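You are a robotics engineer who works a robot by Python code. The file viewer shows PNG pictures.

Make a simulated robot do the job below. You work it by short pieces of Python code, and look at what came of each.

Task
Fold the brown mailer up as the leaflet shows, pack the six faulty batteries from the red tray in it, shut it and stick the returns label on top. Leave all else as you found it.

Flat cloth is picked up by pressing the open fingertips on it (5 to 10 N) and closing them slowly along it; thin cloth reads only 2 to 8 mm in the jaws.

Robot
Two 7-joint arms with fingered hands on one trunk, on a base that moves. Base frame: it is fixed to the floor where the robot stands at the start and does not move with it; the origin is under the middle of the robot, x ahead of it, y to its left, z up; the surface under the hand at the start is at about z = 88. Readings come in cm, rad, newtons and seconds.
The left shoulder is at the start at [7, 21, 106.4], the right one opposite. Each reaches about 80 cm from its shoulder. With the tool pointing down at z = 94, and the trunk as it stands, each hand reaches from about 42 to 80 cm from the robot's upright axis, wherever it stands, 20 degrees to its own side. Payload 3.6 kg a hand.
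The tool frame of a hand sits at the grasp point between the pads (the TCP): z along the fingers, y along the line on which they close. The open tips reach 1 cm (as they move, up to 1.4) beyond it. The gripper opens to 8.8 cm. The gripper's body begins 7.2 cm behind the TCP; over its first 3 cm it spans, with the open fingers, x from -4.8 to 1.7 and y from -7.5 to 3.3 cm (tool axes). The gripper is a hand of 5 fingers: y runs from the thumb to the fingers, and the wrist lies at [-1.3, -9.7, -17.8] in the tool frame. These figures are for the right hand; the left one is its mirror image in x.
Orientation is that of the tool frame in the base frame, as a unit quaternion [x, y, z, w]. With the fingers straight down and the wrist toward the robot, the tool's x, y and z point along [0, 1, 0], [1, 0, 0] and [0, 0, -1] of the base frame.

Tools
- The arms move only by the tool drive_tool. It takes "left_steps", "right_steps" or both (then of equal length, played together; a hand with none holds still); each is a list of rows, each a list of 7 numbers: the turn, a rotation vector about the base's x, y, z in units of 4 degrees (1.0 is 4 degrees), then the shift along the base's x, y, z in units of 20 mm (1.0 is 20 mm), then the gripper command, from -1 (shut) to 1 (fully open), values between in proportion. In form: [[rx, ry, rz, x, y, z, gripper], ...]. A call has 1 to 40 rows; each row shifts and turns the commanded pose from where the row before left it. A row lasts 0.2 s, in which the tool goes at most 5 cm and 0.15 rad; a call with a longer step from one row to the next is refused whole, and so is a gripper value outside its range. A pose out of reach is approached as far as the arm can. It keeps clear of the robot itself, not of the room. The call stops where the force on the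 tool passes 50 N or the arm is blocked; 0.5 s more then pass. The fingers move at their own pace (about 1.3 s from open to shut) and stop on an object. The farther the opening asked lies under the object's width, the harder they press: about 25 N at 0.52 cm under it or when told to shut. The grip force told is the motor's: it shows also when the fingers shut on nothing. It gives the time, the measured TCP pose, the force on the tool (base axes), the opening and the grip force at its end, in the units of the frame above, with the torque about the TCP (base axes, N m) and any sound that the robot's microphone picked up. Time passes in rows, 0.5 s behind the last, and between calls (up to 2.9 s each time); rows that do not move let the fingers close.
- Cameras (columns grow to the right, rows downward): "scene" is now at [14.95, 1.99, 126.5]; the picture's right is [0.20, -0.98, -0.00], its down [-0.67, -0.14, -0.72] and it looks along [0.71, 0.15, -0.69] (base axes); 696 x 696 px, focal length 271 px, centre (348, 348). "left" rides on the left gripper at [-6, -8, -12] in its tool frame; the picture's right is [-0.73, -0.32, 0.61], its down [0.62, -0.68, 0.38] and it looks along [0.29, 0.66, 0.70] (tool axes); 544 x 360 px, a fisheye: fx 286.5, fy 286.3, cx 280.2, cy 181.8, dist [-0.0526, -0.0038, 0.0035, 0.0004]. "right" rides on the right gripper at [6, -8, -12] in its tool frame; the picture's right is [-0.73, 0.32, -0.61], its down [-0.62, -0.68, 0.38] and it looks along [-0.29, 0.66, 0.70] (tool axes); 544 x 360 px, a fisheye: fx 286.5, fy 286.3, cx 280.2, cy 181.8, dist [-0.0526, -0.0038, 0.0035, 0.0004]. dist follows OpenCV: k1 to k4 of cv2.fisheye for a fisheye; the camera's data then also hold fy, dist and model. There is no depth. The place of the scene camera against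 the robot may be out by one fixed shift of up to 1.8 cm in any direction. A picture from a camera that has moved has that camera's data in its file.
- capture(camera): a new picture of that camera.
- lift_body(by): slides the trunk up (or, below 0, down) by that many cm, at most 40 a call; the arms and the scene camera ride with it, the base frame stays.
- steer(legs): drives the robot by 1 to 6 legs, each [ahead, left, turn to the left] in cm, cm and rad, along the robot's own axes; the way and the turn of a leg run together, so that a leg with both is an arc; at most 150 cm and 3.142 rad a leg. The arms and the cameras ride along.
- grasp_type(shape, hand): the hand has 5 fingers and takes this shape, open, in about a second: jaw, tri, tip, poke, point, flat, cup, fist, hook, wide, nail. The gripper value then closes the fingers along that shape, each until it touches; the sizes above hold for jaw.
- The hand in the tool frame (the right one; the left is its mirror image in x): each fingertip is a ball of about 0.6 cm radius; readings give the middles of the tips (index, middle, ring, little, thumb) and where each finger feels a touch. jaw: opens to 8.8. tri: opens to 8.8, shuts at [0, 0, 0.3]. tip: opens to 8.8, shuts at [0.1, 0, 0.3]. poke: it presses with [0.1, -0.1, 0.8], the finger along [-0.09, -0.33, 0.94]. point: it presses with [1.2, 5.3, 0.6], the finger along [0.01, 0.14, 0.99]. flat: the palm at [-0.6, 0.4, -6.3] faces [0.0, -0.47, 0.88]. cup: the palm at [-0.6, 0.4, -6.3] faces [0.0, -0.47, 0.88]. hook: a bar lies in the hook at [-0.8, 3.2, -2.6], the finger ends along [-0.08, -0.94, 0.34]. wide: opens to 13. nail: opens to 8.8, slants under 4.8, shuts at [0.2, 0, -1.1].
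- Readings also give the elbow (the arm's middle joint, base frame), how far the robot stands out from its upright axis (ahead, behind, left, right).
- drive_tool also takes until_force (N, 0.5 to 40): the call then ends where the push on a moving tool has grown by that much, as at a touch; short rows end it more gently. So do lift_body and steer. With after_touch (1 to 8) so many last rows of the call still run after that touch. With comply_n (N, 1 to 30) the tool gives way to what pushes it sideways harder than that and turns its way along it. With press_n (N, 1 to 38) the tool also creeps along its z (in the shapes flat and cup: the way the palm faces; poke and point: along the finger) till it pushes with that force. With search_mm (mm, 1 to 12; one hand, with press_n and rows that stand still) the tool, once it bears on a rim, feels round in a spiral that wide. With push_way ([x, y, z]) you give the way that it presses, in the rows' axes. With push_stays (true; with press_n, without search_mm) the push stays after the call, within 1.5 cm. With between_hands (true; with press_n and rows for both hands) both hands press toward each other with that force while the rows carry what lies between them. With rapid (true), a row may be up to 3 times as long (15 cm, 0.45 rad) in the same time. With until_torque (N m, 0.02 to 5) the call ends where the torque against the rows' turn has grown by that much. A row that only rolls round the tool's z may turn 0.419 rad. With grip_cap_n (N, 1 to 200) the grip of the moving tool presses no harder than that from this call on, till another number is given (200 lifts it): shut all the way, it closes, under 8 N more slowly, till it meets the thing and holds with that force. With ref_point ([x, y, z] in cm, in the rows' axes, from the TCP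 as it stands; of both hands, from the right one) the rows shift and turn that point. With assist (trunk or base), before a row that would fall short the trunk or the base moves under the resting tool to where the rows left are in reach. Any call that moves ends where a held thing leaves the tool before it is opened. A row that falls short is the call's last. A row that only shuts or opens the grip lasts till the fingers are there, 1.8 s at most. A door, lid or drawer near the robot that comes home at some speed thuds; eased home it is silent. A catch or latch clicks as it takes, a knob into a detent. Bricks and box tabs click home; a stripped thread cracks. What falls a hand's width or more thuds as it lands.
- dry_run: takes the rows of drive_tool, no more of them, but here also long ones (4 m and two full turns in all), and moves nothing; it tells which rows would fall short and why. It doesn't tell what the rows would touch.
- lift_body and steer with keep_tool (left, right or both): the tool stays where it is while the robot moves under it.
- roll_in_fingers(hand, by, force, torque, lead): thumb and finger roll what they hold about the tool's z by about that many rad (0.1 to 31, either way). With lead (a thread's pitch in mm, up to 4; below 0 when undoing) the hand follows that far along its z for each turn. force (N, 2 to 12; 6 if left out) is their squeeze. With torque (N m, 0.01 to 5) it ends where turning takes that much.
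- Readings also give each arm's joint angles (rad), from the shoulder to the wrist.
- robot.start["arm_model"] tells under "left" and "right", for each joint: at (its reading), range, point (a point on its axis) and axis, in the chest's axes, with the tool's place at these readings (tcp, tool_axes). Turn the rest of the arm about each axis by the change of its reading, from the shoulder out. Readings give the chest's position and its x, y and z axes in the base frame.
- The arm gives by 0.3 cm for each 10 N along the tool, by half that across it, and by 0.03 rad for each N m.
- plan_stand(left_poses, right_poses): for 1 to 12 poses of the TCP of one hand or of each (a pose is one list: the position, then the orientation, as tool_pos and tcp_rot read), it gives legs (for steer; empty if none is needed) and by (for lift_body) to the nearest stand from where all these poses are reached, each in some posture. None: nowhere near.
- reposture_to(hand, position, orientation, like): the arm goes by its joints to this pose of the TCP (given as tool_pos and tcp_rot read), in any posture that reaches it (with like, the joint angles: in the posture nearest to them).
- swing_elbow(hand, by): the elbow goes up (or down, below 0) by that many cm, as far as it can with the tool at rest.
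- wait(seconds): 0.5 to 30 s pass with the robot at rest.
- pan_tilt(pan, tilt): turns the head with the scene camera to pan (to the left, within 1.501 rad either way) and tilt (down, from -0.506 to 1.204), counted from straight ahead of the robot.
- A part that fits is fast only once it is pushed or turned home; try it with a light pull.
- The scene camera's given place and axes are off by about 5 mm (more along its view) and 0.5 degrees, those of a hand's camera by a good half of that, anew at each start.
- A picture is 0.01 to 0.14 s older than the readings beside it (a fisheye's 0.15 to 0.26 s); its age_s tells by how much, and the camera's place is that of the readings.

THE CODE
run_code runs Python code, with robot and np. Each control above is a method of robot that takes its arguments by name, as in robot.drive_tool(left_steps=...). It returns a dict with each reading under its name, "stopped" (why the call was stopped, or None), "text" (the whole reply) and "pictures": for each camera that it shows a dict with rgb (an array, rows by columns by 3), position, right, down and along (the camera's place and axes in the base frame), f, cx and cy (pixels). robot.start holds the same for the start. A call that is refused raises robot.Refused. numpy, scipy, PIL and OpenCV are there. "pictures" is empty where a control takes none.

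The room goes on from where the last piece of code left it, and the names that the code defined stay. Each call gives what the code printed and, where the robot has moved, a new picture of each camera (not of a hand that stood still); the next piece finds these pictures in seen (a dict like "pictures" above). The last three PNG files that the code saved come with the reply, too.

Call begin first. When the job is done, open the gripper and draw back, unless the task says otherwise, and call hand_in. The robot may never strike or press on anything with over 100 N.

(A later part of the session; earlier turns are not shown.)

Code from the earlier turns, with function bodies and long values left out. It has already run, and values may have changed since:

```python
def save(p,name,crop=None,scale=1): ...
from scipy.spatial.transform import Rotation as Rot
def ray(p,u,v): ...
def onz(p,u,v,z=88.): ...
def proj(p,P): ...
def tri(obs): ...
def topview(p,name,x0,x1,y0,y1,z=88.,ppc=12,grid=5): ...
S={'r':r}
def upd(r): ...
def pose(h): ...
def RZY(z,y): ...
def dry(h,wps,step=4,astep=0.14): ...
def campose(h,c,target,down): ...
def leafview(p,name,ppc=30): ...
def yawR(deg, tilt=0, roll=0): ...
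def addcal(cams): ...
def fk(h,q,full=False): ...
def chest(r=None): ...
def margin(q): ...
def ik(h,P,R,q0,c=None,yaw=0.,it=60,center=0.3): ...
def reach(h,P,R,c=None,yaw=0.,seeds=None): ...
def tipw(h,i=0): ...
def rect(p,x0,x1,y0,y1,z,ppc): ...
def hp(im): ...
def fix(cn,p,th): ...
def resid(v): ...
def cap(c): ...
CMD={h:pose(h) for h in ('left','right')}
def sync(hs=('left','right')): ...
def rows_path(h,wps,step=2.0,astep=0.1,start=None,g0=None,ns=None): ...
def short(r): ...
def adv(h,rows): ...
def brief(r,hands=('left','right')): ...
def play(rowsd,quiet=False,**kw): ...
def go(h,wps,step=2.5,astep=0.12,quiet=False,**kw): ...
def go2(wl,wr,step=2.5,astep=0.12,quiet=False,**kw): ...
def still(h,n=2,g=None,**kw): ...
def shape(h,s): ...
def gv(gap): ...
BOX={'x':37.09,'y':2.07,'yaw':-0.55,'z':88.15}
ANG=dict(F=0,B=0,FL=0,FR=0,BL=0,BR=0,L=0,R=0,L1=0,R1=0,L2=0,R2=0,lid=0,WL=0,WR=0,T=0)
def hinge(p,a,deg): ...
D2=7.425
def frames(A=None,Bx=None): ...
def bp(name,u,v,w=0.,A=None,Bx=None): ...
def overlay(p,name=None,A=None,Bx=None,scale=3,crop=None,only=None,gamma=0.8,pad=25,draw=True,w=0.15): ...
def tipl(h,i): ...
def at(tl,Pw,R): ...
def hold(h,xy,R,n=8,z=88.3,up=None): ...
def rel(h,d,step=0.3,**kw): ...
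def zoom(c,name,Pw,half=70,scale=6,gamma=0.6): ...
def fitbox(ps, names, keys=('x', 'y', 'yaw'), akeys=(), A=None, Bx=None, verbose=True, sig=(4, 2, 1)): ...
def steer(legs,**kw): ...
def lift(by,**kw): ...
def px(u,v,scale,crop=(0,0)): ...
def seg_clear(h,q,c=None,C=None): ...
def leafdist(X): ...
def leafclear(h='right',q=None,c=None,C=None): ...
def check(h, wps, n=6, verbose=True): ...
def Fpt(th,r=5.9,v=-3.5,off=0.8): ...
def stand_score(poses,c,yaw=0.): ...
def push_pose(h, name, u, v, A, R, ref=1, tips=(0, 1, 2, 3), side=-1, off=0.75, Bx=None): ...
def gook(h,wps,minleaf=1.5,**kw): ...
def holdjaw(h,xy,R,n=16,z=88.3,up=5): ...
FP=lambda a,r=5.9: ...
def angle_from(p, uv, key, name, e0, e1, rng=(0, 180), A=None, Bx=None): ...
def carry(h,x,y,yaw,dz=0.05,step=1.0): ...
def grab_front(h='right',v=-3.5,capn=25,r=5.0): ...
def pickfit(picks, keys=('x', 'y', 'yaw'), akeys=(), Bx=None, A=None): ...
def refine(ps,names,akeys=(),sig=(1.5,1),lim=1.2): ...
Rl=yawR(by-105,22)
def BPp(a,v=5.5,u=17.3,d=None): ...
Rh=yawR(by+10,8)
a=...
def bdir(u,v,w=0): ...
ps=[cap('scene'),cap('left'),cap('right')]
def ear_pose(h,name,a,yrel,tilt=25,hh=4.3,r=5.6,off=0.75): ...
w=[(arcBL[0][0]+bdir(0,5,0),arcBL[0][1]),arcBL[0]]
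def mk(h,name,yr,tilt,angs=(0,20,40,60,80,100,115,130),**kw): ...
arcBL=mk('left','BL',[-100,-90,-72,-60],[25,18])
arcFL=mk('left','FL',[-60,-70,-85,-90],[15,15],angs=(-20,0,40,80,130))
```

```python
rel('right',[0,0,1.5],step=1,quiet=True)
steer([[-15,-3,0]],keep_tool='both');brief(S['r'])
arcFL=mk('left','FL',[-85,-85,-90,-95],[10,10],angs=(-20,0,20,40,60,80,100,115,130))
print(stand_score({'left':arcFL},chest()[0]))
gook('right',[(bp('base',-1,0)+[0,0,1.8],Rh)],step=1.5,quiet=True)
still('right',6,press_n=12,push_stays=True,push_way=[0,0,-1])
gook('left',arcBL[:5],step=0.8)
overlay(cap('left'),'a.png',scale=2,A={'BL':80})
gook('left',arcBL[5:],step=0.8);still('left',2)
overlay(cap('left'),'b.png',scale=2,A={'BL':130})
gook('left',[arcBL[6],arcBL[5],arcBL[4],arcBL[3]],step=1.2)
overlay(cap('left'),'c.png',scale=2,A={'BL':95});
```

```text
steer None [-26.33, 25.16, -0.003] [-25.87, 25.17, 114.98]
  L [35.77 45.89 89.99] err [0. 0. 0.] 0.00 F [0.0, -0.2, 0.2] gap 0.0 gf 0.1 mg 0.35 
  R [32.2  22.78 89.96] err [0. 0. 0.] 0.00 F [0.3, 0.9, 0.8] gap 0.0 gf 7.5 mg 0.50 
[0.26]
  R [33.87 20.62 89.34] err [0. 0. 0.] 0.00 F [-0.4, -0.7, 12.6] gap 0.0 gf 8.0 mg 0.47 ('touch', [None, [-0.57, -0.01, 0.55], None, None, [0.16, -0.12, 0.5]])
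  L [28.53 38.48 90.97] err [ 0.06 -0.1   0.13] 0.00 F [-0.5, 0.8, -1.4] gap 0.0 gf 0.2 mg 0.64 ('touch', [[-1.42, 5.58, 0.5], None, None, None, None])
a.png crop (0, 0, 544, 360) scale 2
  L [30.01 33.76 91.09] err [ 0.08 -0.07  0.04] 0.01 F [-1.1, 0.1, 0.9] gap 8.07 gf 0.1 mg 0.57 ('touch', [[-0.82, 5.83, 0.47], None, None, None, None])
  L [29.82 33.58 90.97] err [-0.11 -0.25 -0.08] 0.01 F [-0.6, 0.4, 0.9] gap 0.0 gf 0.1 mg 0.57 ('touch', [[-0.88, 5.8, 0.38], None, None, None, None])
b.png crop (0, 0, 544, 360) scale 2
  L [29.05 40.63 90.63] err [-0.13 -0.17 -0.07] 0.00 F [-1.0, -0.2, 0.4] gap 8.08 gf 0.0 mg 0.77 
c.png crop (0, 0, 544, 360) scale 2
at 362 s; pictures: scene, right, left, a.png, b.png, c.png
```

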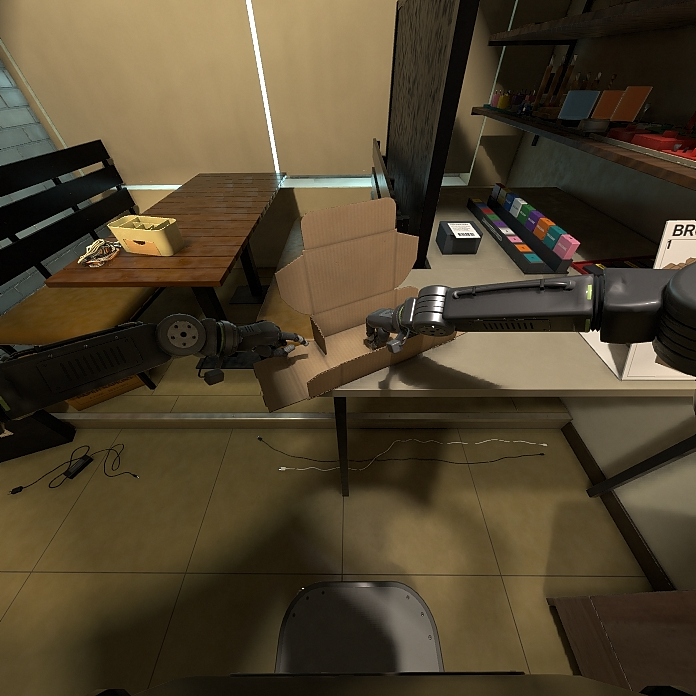

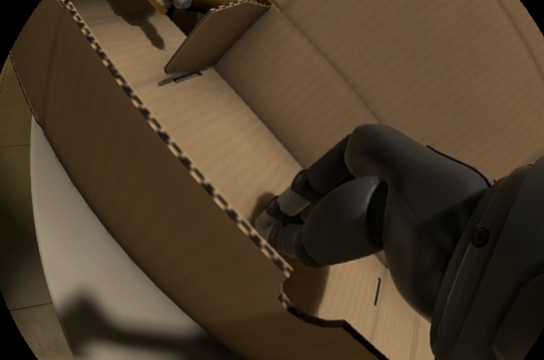

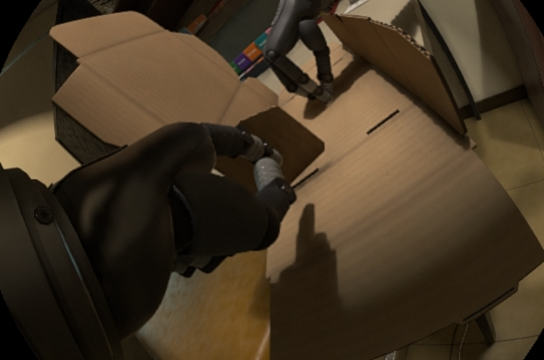

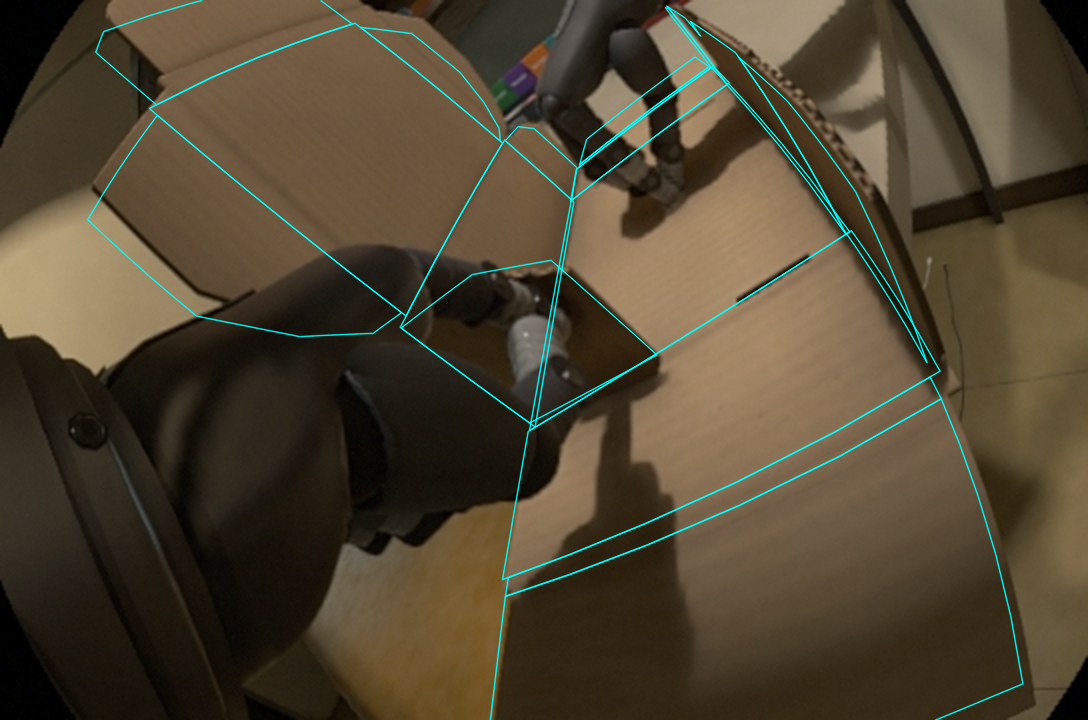

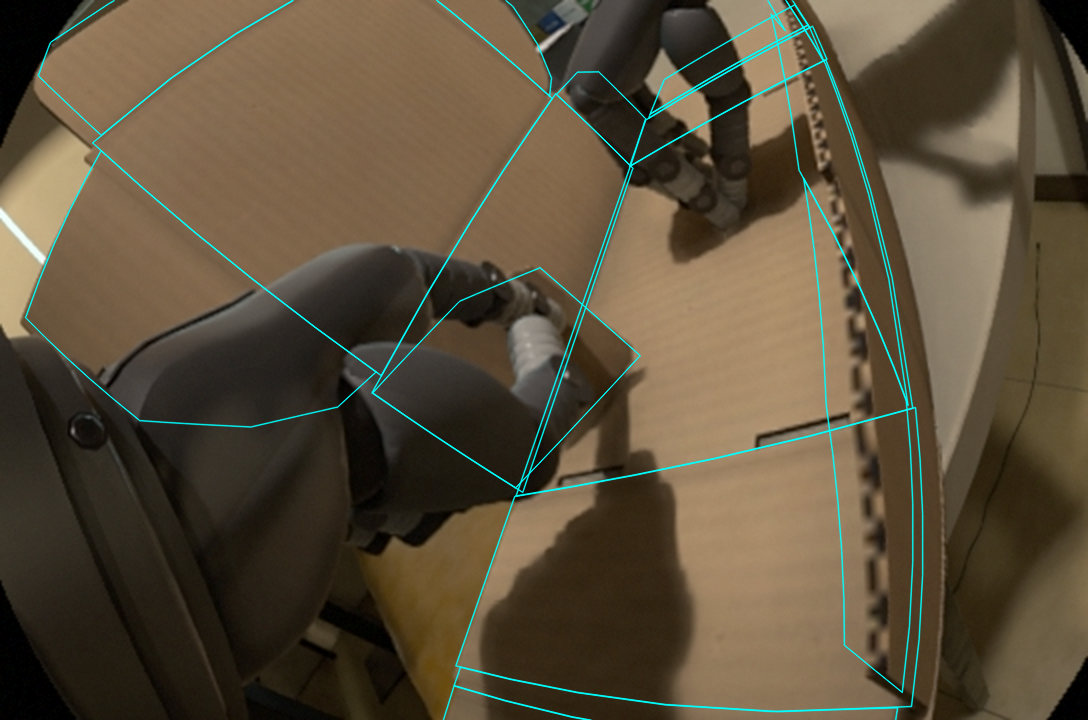

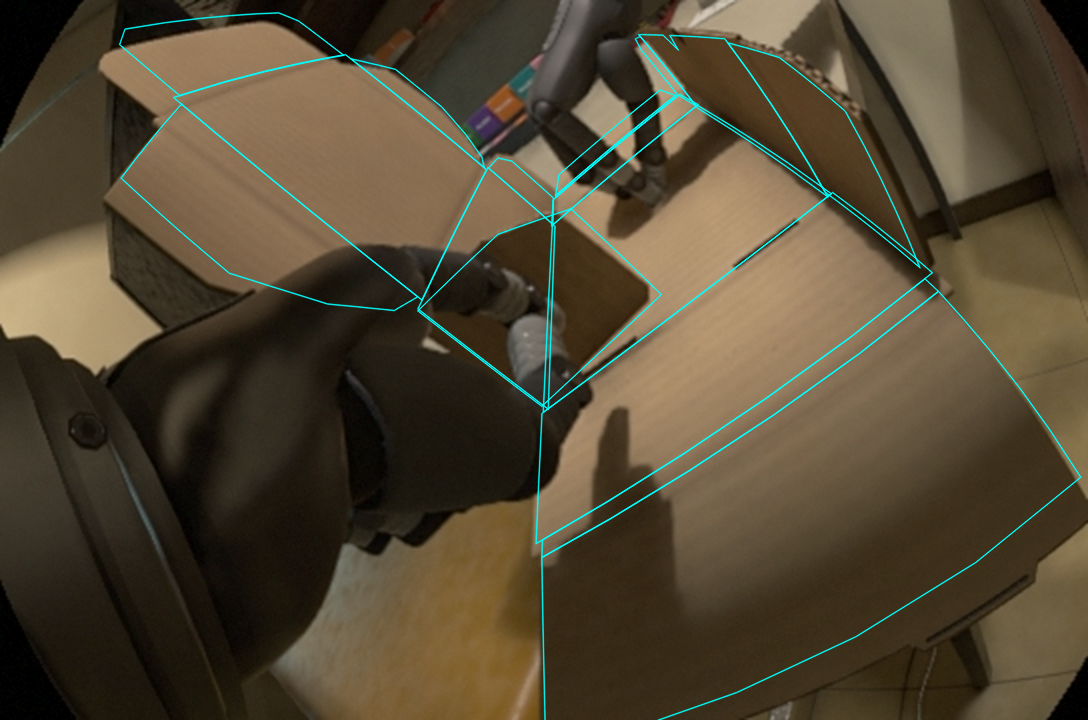

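```python
ANG.update(BL=97,B=85.5,F=86);BOX.update(x=34.6,y=21.25,yaw=27.2)
arcFL=mk('left','FL',[-85,-85,-90,-95],[10,10],angs=(-20,0,20,40,60,80,100,115,130))
ti=tipl('left',0);R0=arcFL[0][1]
w=[(at(ti,bp('base',2,22,8),R0),R0),(at(ti,bp('base',-10.3,22,8),R0),R0),(arcFL[0][0]+[0,0,0],R0)]
gook('left',w,step=1.5)
gook('left',arcFL[1:],step=0.8);still('left',2)
overlay(cap('left'),'b.png',scale=2,A={'FL':130})
gook('left',[arcFL[7],arcFL[6],arcFL[5],arcFL[4]],step=1.2)
rel('left',bdir(0,5,7),step=2)
ps=[cap('scene'),cap('left'),cap('right')]
ANG.update(FL=97)
overlay(ps[1],'c.png',scale=2);overlay(ps[0],'a.png',scale=3);
```

```text
L [16.03 35.97 91.32] err [-0.09 -0.29  0.08] 0.01 F [-0.5, -0.6, 0.4] gap 0.0 gf 0.0 mg 0.24 
  L [27.23 32.46 91.7 ] err [-0.02 -0.25 -0.06] 0.01 F [-0.1, 0.6, 0.2] gap 0.0 gf 0.1 mg 0.79 ('touch', [[-1.45, 5.74, 0.42], None, None, None, None])
  L [27.24 32.45 91.71] err [-0.01 -0.26 -0.05] 0.01 F [-0.1, 0.5, -0.2] gap 8.07 gf 0.0 mg 0.79 ('touch', [[-1.57, 5.83, 0.43], None, None, None, None])
b.png crop (0, 0, 544, 360) scale 2
  L [23.18 37.9  91.75] err [-0.09 -0.26  0.01] 0.01 F [-0.1, 0.7, -0.5] gap 0.02 gf 0.0 mg 0.53 
  L [20.82 42.38 98.77] err [-0.17 -0.22  0.03] 0.01 F [-0.1, -0.2, -0.7] gap 0.02 gf 0.0 mg 0.44 
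c.png crop (0, 0, 544, 360) scale 2
a.png crop (227, 174, 500, 438) scale 3
at 376 s; pictures: scene, left, b.png, c.png, a.png
```

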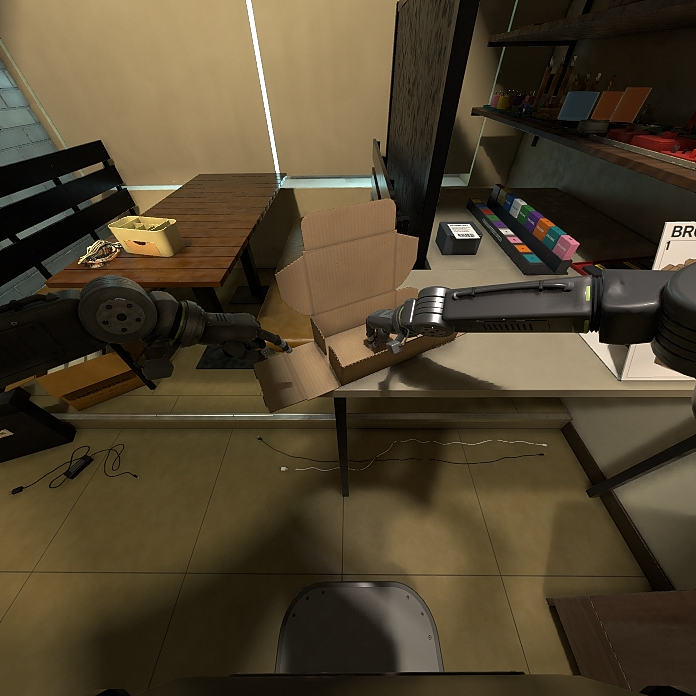

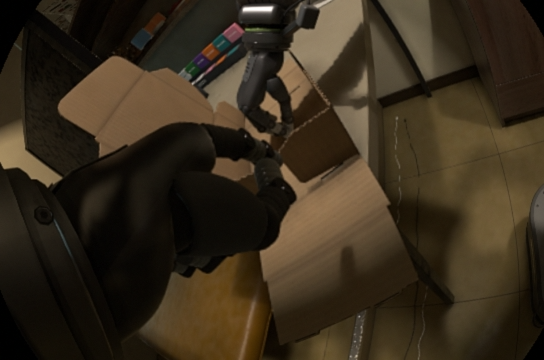

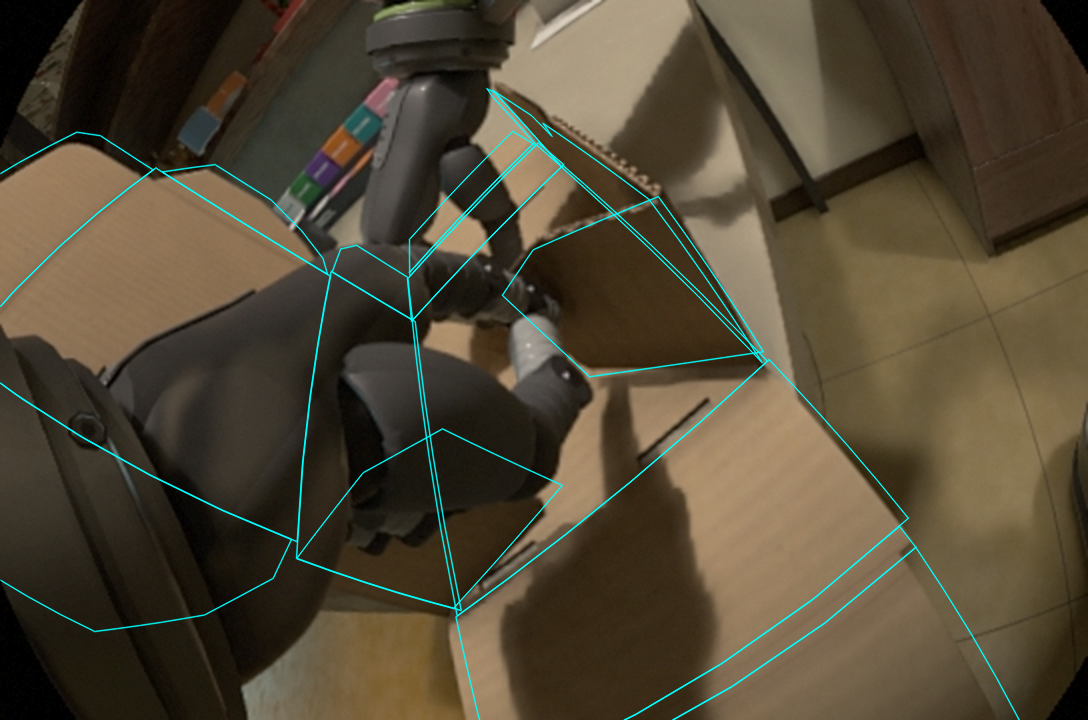

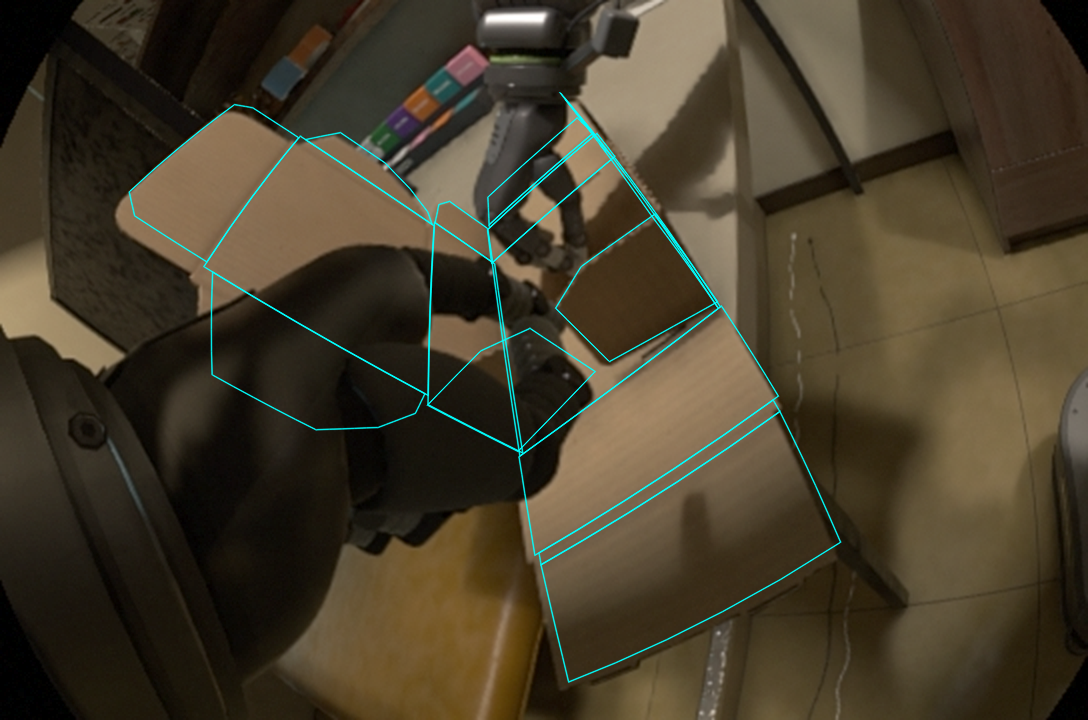

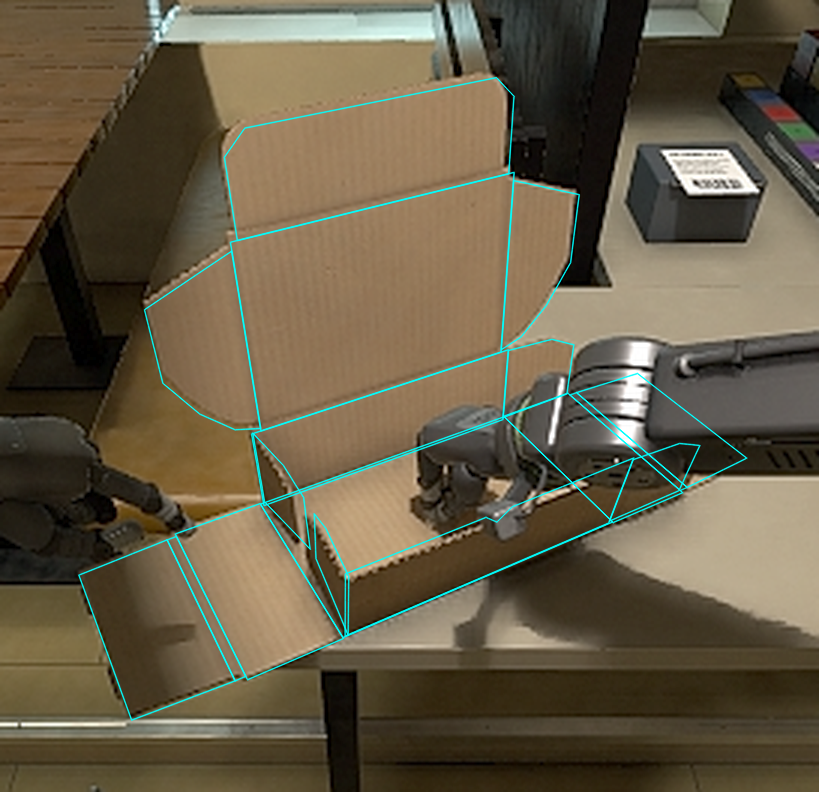

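```python
ANG.update(BL=101,FL=97,B=86.5)
rel('right',[0,0,2],step=1,quiet=True);sync()
gook('right',[(CMD['right'][0]+[0,0,9],None),(bp('base',-8,-14,15),yawR(60,10))])
shape('right','point');still('right',2,quiet=True);print(S['r']['right_fingertips'])
shape('left','jaw')
Rhl=yawR(BOX['yaw']-45,8);phl=bp('base',-1,1)+[0,0,1]
arcBR=mk('right','BR',[85,80,68,58],[20,15],angs=(-15,0,20,40,60,80,100,115,130))
arcFR=mk('right','FR',[45,55,70,80],[10,10],angs=(-20,0,20,40,60,80,100,115,130))
for c in [(-20,14,116),(-14,14,116),(-14,6,116),(-8,6,116),(-8,14,116),(-14,6,122)]:
    print(c,stand_score({'left':[(phl,Rhl)],'right':arcBR[::2]},c),stand_score({'right':arcFR[::2]},c))
```

```text
R [ 33.84   5.23 103.1 ] err [-0.04  0.09 -0.05] 0.01 F [0.0, 0.4, 0.2] gap 0.0 gf 7.9 mg 0.50 
[[1.24, 5.32, -0.03], [-0.82, -0.59, -4.82], [-2.13, -0.78, -5.38], [-3.1, -0.96, -5.64], [1.52, 2.65, -2.13]]
(-20, 14, 116) [0.47, -0.65, 14] [0.08, 8]
(-14, 14, 116) [0.32, -0.44, 10] [0.27, 6]
(-14, 6, 116) [0.27, -0.42, 7] [0.32, 5]
(-8, 6, 116) [0.06, -0.28, 2] [0.32, 2]
(-8, 14, 116) [0.11, -0.48, 6] [0.36, 5]
(-14, 6, 122) [0.37, -0.46, 8] [0.35, 5]
at 383 s; pictures: scene, right, left
```

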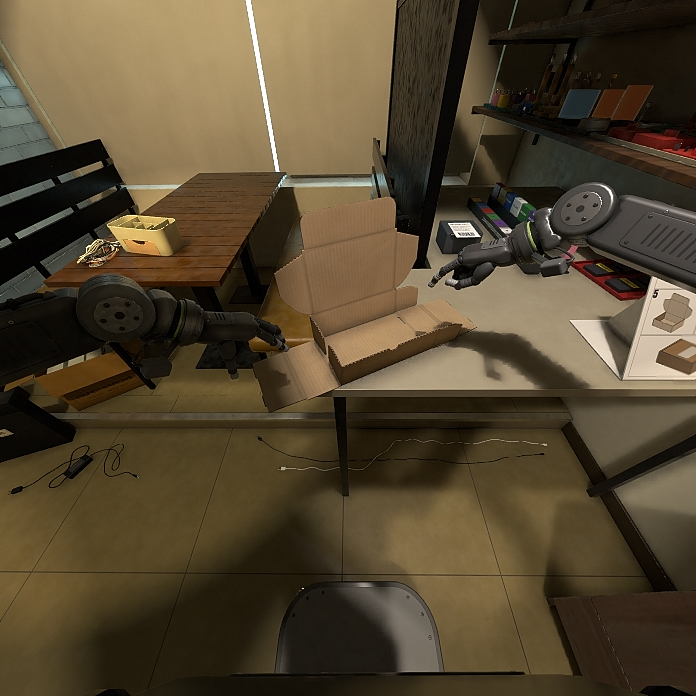

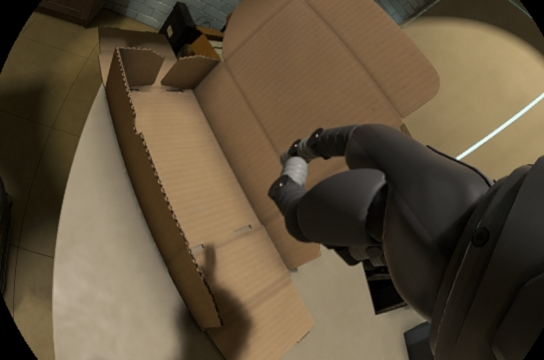

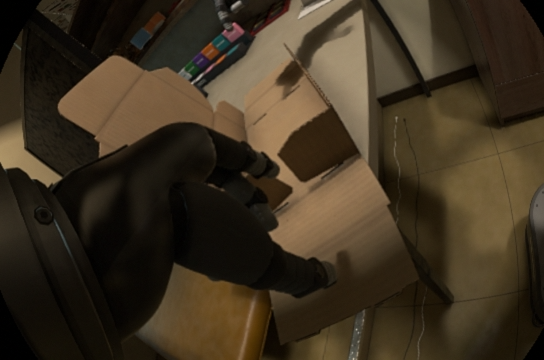

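```python
arcBR=mk('right','BR',[48,48,45,42],[10,10],angs=(-15,0,20,40,60,80,100,115,130),r=5.8,hh=4.0)
arcFR=mk('right','FR',[30,40,55,62],[10,10],angs=(-20,0,20,40,60,80,100,115,130))
for c in [(-14,14,116),(-12,10,116),(-12,10,120),(-8,10,120)]:
    print(c,stand_score({'left':[(phl,Rhl)],'right':arcBR[::2]},c),stand_score({'right':arcFR[::2]},c))
```

```text
(-14, 14, 116) [0.32, 0.4, 8] [0.41, 8]
(-12, 10, 116) [0.21, 0.51, 6] [0.31, 6]
(-12, 10, 120) [0.28, 0.53, 7] [0.36, 7]
(-8, 10, 120) [0.14, 0.64, 4] [0.22, 6]
at 383 s; pictures: none, as the robot has not moved
```

```python
gook('left',[(bp('base',-4,12,17),yawR(-30,8),-1)])
steer([[13,-13,0]],keep_tool='both');lift(3,keep_tool='both')
upd(robot.pan_tilt(pan=0.15,tilt=0.8))
still('left',2,-1,grip_cap_n=8,quiet=True)
gook('left',[(phl+[0,0,11],Rhl),(phl+[0,0,0.8],Rhl)],step=1.8)
still('left',6,press_n=12,push_stays=True,push_way=[0,0,-1])
ps=[cap('scene'),cap('left'),cap('right')]
refine(ps,['L','L2','R','R2','WR','WL','T','BR','FR','lid','B'],akeys=('B',))
overlay(ps[0],'a.png',scale=2.5);overlay(ps[2],'b.png',scale=2);
```

```text
L [ 25.39  30.05 105.39] err [-0.17 -0.04  0.24] 0.01 F [0.3, 0.6, -0.8] gap 0.06 gf 0.1 mg 0.42 
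steer None [-15.25, 13.78, -0.005] [-15.0, 13.98, 114.21]
lift None [-14.95, 13.99, 117.1]
  L [33.33 21.59 90.13] err [ 0.08 -0.09  0.18] 0.01 F [0.2, -0.3, 0.0] gap 0.02 gf 7.8 mg 0.32 
  L [33.4  21.61 89.15] err [0. 0. 0.] 0.00 F [2.0, 1.5, 11.6] gap 0.02 gf 7.8 mg 0.33 ('touch', [None, [0.61, 0.12, 0.28], None, None, None])
fit {'x': 34.71, 'y': 21.31, 'yaw': 26.15} {'B': 82.4} 1.904
a.png crop (200, 213, 500, 481) scale 2.5
b.png crop (0, 0, 544, 360) scale 2
at 399 s; pictures: scene, left, a.png, b.png
```

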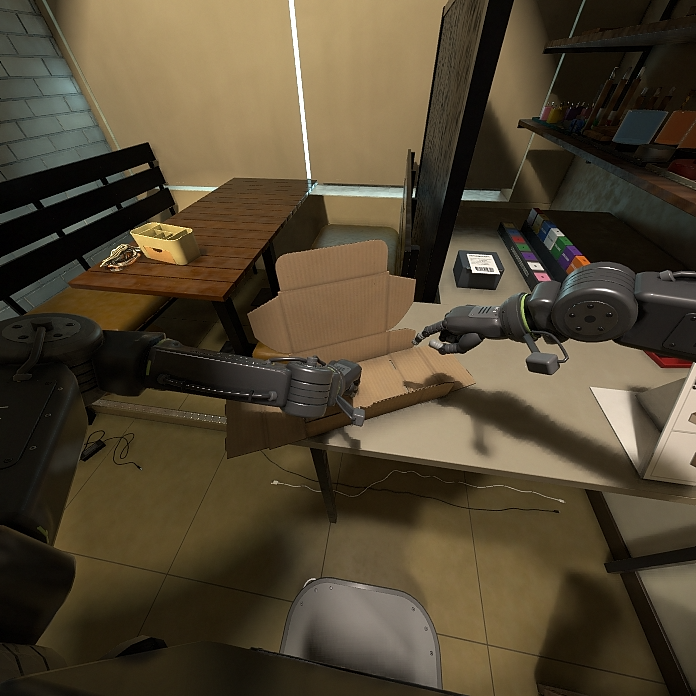

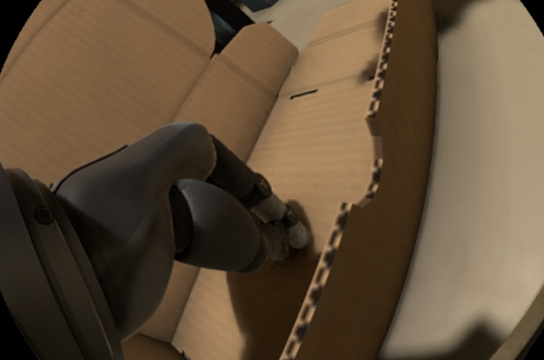

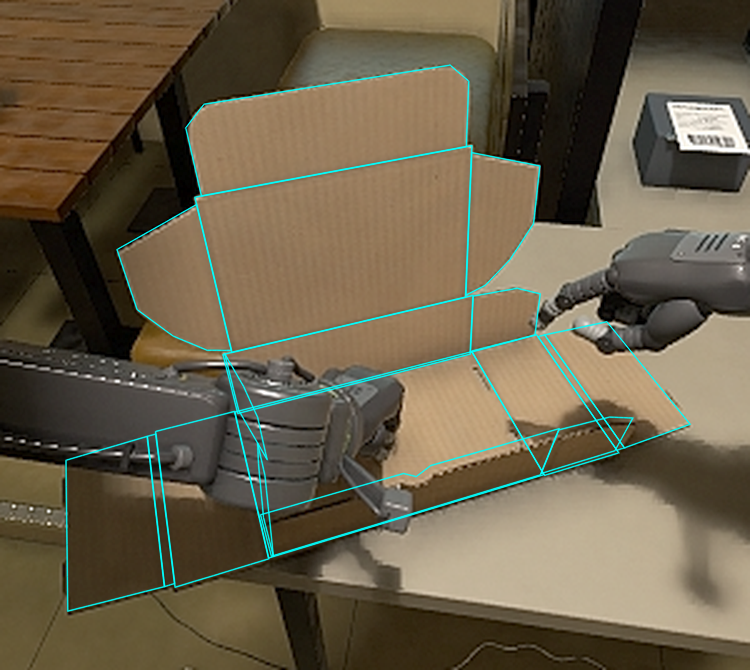

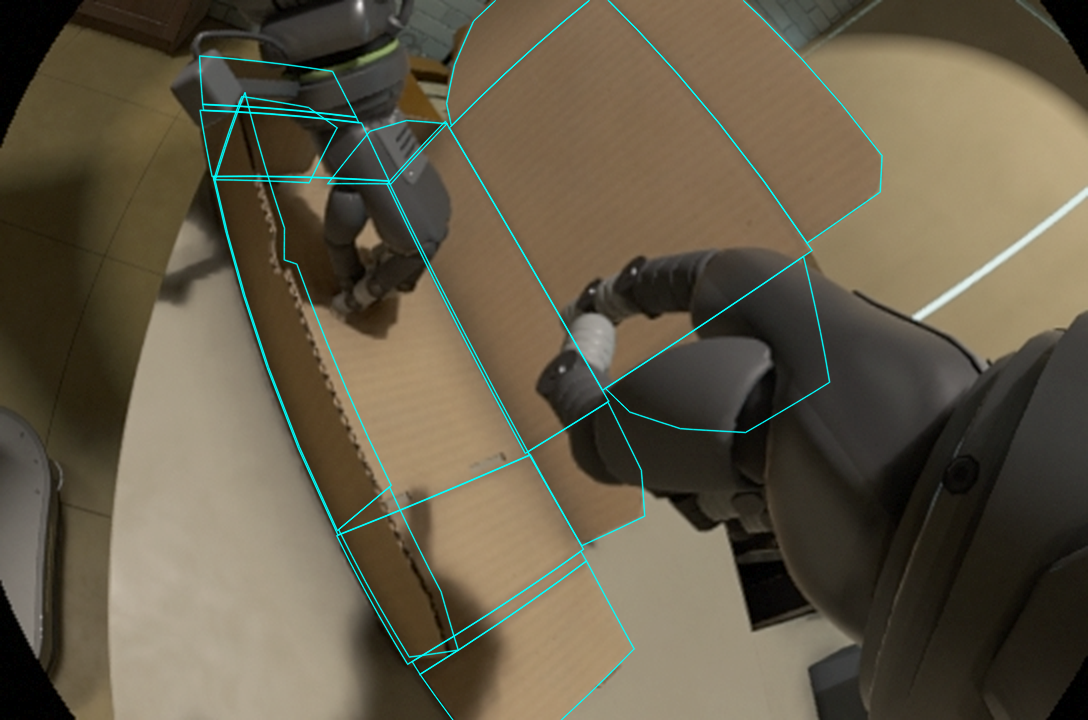

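```python
ANG['F']=81
arcBR=mk('right','BR',[48,48,45,42],[10,10],angs=(-17,0,20,40,60,80,100,115,130),r=5.8,hh=4.0)
arcFR=mk('right','FR',[30,40,55,62],[10,10],angs=(-20,0,20,40,60,80,100,115,130))
R0=arcBR[0][1];ti=tipl('right',0)
gook('right',[(at(ti,bp('base',3,-24,9),R0),R0),(arcBR[0][0]+bdir(0,-6,0),R0),arcBR[0]],step=1.8)
overlay(cap('right'),'a.png',scale=2)
gook('right',arcBR[1:],step=0.8);still('right',2)
overlay(cap('right'),'b.png',scale=2,A={'BR':130})
gook('right',[arcBR[7],arcBR[6],arcBR[5],arcBR[4]],step=1.2)
overlay(cap('left'),'c.png',scale=2,A={'BR':97});
```

```text
NOT RUN right [(0.37, 5.3, 0.0), (0.19, 5.9, 1.7), (0.06, 13.0, 0.7)]
Traceback (most recent call last):
  File "code55", line 6, in <module>
    gook('right',[(at(ti,bp('base',3,-24,9),R0),R0),(arcBR[0][0]+bdir(0,-6,0),R0),arcBR[0]],step=1.8)
    ~~~~^^^^^^^^^^^^^^^^^^^^^^^^^^^^^^^^^^^^^^^^^^^^^^^^^^^^^^^^^^^^^^^^^^^^^^^^^^^^^^^^^^^^^^^^^^^^^
  File "code29", line 11, in gook
    print('NOT RUN',h,o);raise RuntimeError('path check failed')
                         ^^^^^^^^^^^^^^^^^^^^^^^^^^^^^^^^^^^^^^^
RuntimeError: path check failed
at 399 s; pictures: none, as the robot has not moved
```

```python
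rel('left',[0,0,1.5],step=1,quiet=True)
steer([[4,-3,0]],keep_tool='both');lift(-2,keep_tool='both')
gook('left',[(bp('base',0,1)+[0,0,1.8],Rhl)],step=1.5,quiet=True)
still('left',6,press_n=12,push_stays=True,push_way=[0,0,-1])
arcBR=mk('right','BR',[42,45,45,42],[10,10],angs=(-17,0,20,40,60,80,100,115,130),r=5.8,hh=4.0)
R0=arcBR[0][1]
gook('right',[(at(ti,bp('base',3,-23,9),R0),R0),(arcBR[0][0]+bdir(0,-5,0),R0),arcBR[0]],step=1.8)
overlay(cap('right'),'a.png',scale=2)
gook('right',arcBR[1:],step=0.8);still('right',2)
overlay(cap('right'),'b.png',scale=2,A={'BR':130})
gook('right',[arcBR[7],arcBR[6],arcBR[5],arcBR[4]],step=1.2)
overlay(cap('left'),'c.png',scale=2,A={'BR':97});
```

```text
steer None [-10.95, 11.35, -0.004] [-10.92, 11.16, 117.54]
lift None [-10.96, 11.02, 115.49]
  L [34.65 22.18 89.08] err [0. 0. 0.] 0.00 F [1.7, -0.7, 12.6] gap 0.02 gf 7.6 mg 0.21 ('touch', [None, [0.65, 0.26, 0.27], None, None, None])
  R [50.55  5.47 90.91] err [-0.07  0.04  0.07] 0.00 F [0.0, -0.4, -0.9] gap 0.0 gf 0.1 mg 0.74 ('touch', [None, None, None, None, [1.22, 3.15, -1.61]])
a.png crop (0, 0, 544, 360) scale 2
  R [40.45  9.86 91.79] err [ 0.09  0.03 -0.02] 0.00 F [-0.6, -0.9, 0.6] gap 8.03 gf 0.0 mg 0.54 ('touch', [[1.49, 5.73, 0.33], None, None, None, None])
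  R [40.45  9.87 91.78] err [ 0.09  0.04 -0.03] 0.00 F [1.0, -0.2, 0.6] gap 0.01 gf 0.1 mg 0.54 ('touch', [[1.18, 5.89, 0.41], None, None, None, None])
b.png crop (0, 0, 544, 360) scale 2
  R [43.83  4.15 91.82] err [-0.01  0.25  0.04] 0.00 F [-0.9, -1.0, 0.7] gap 8.04 gf 0.1 mg 0.75 
c.png crop (0, 0, 544, 360) scale 2
at 419 s; pictures: scene, right, left, a.png, b.png, c.png
```

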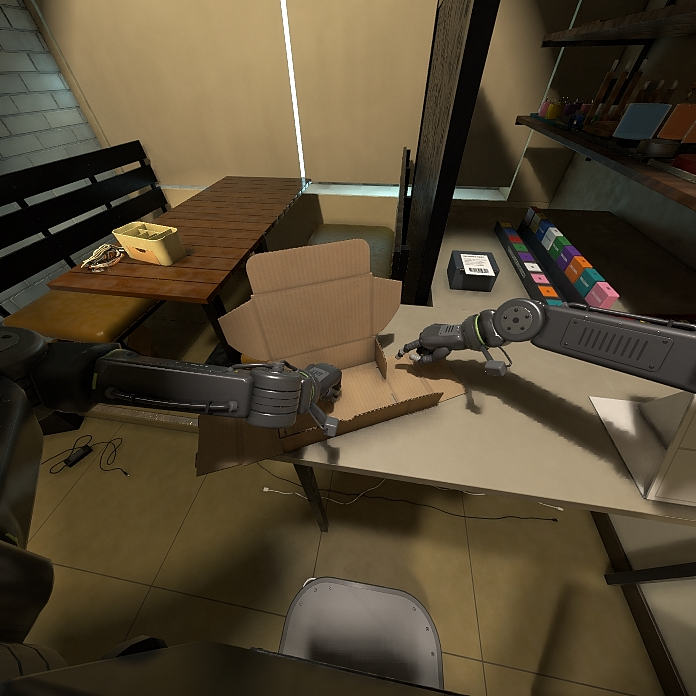

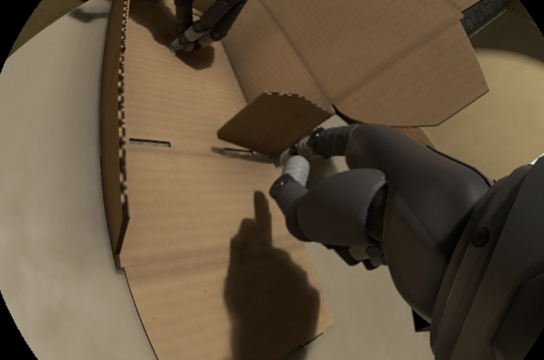

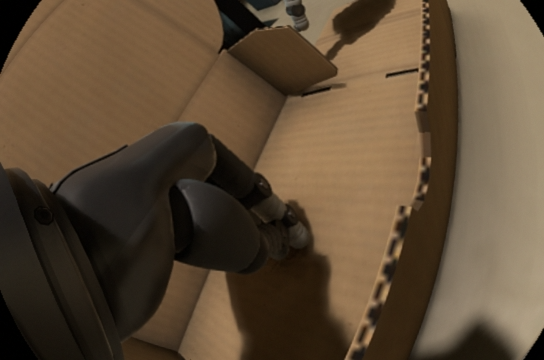

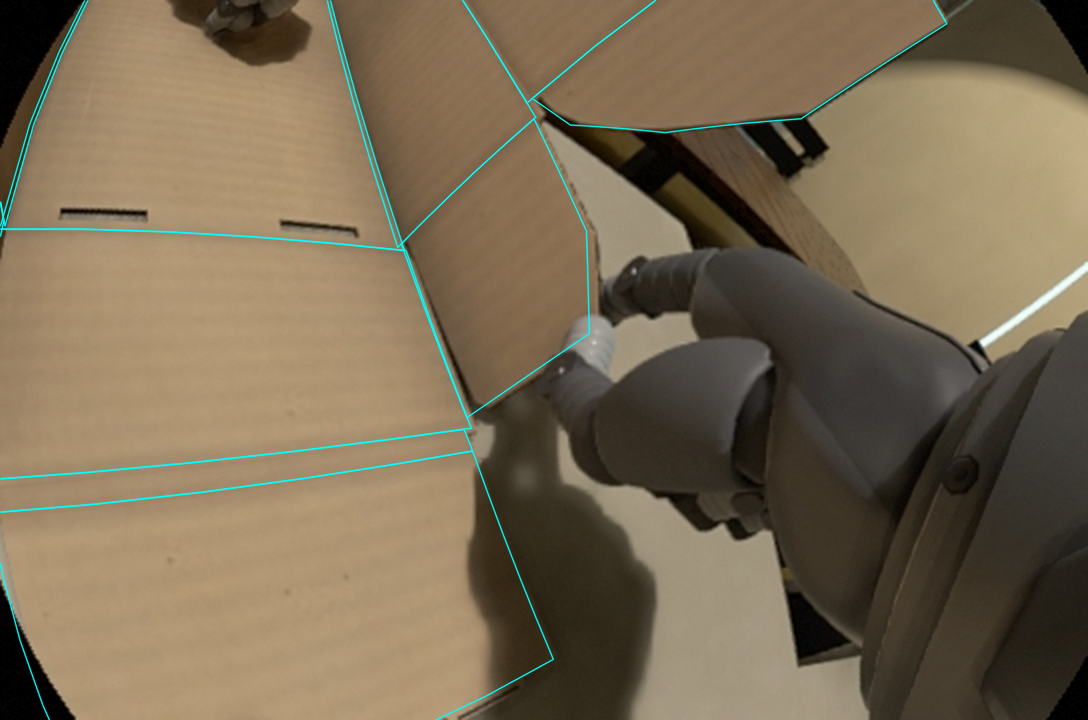

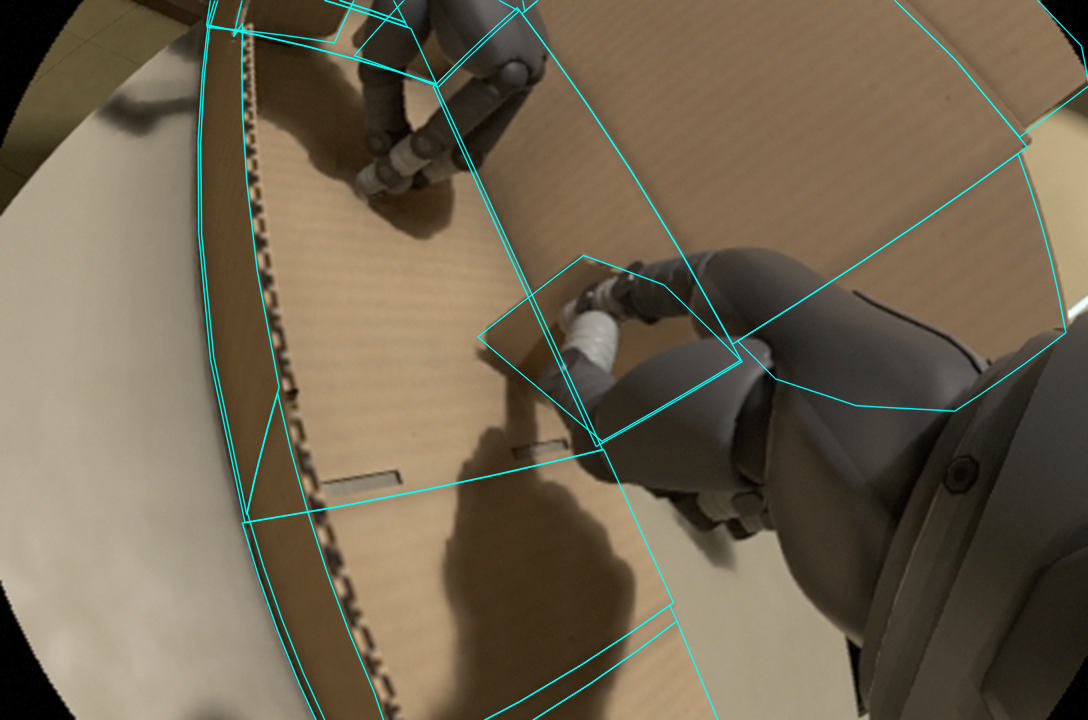

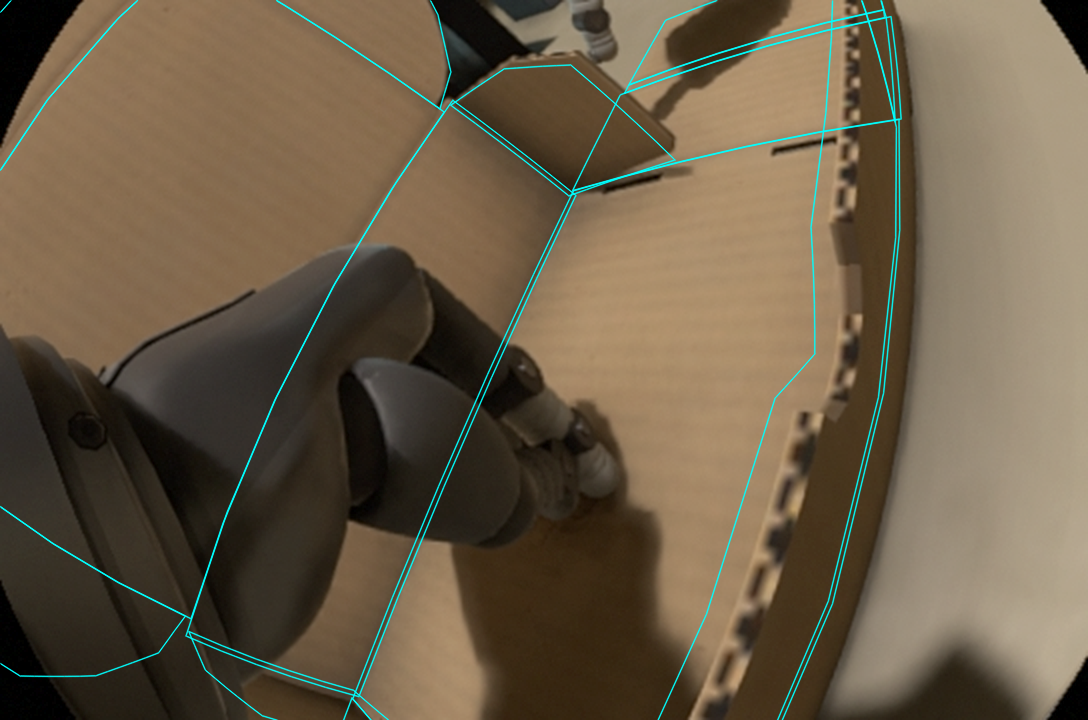

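```python
a2=mk('right','BR',[42,45,45,42],[10,10],angs=(80,100,120,130,138),r=5.8,hh=4.0)
gook('right',a2,step=0.9);gook('right',a2[::-1][1:],step=1.3,quiet=True)
arcFR=mk('right','FR',[35,42,55,62],[10,10],angs=(-20,0,20,40,60,80,100,115,126,135))
R0=arcFR[0][1]
gook('right',[(at(ti,bp('base',1,-20,10.5),R0),R0),(arcFR[0][0]+[0,0,6.5],R0),arcFR[0]],step=1.8)
gook('right',arcFR[1:],step=0.8);still('right',2)
overlay(cap('right'),'b.png',scale=2,A={'FR':135,'BR':98})
gook('right',[arcFR[7],arcFR[6],arcFR[5],arcFR[4]],step=1.2)
rel('right',bdir(0,-4,8),step=2)
ANG.update(FR=98,BR=98)
overlay(cap('left'),'c.png',scale=2);overlay(cap('right'),'a.png',scale=2);
```

```text
R [40.52 11.06 91.84] err [ 0.01  0.27 -0.01] 0.01 F [-0.8, -1.7, -0.1] gap 8.04 gf 0.2 mg 0.53 ('touch', [[0.81, 5.75, 0.42], None, None, None, None])
  R [30.89 -3.11 90.98] err [-0.11  0.19 -0.12] 0.01 F [-0.7, -1.1, 0.1] gap 0.01 gf 0.0 mg 0.28 
  R [35.95  7.49 92.28] err [-0.09  0.21  0.07] 0.01 F [0.5, -0.5, 0.5] gap 0.01 gf 0.1 mg 0.72 ('touch', [[1.66, 5.59, 0.25], None, None, None, None])
  R [35.92  7.52 92.27] err [-0.12  0.24  0.06] 0.01 F [-0.1, -0.5, 0.3] gap 8.06 gf 0.2 mg 0.72 ('touch', [[1.58, 5.51, 0.24], None, None, None, None])
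b.png crop (0, 0, 544, 360) scale 2
  R [37.52  1.44 92.25] err [-0.11  0.43  0.04] 0.01 F [-0.7, 0.4, 0.4] gap 0.0 gf 0.1 mg 0.63 
  R [ 39.24  -2.39 100.23] err [-0.15  0.19  0.02] 0.01 F [-0.8, 0.7, 0.4] gap 0.0 gf 0.1 mg 0.65 
c.png crop (0, 0, 544, 360) scale 2
a.png crop (0, 0, 544, 360) scale 2
at 437 s; pictures: scene, right, b.png, c.png, a.png
```

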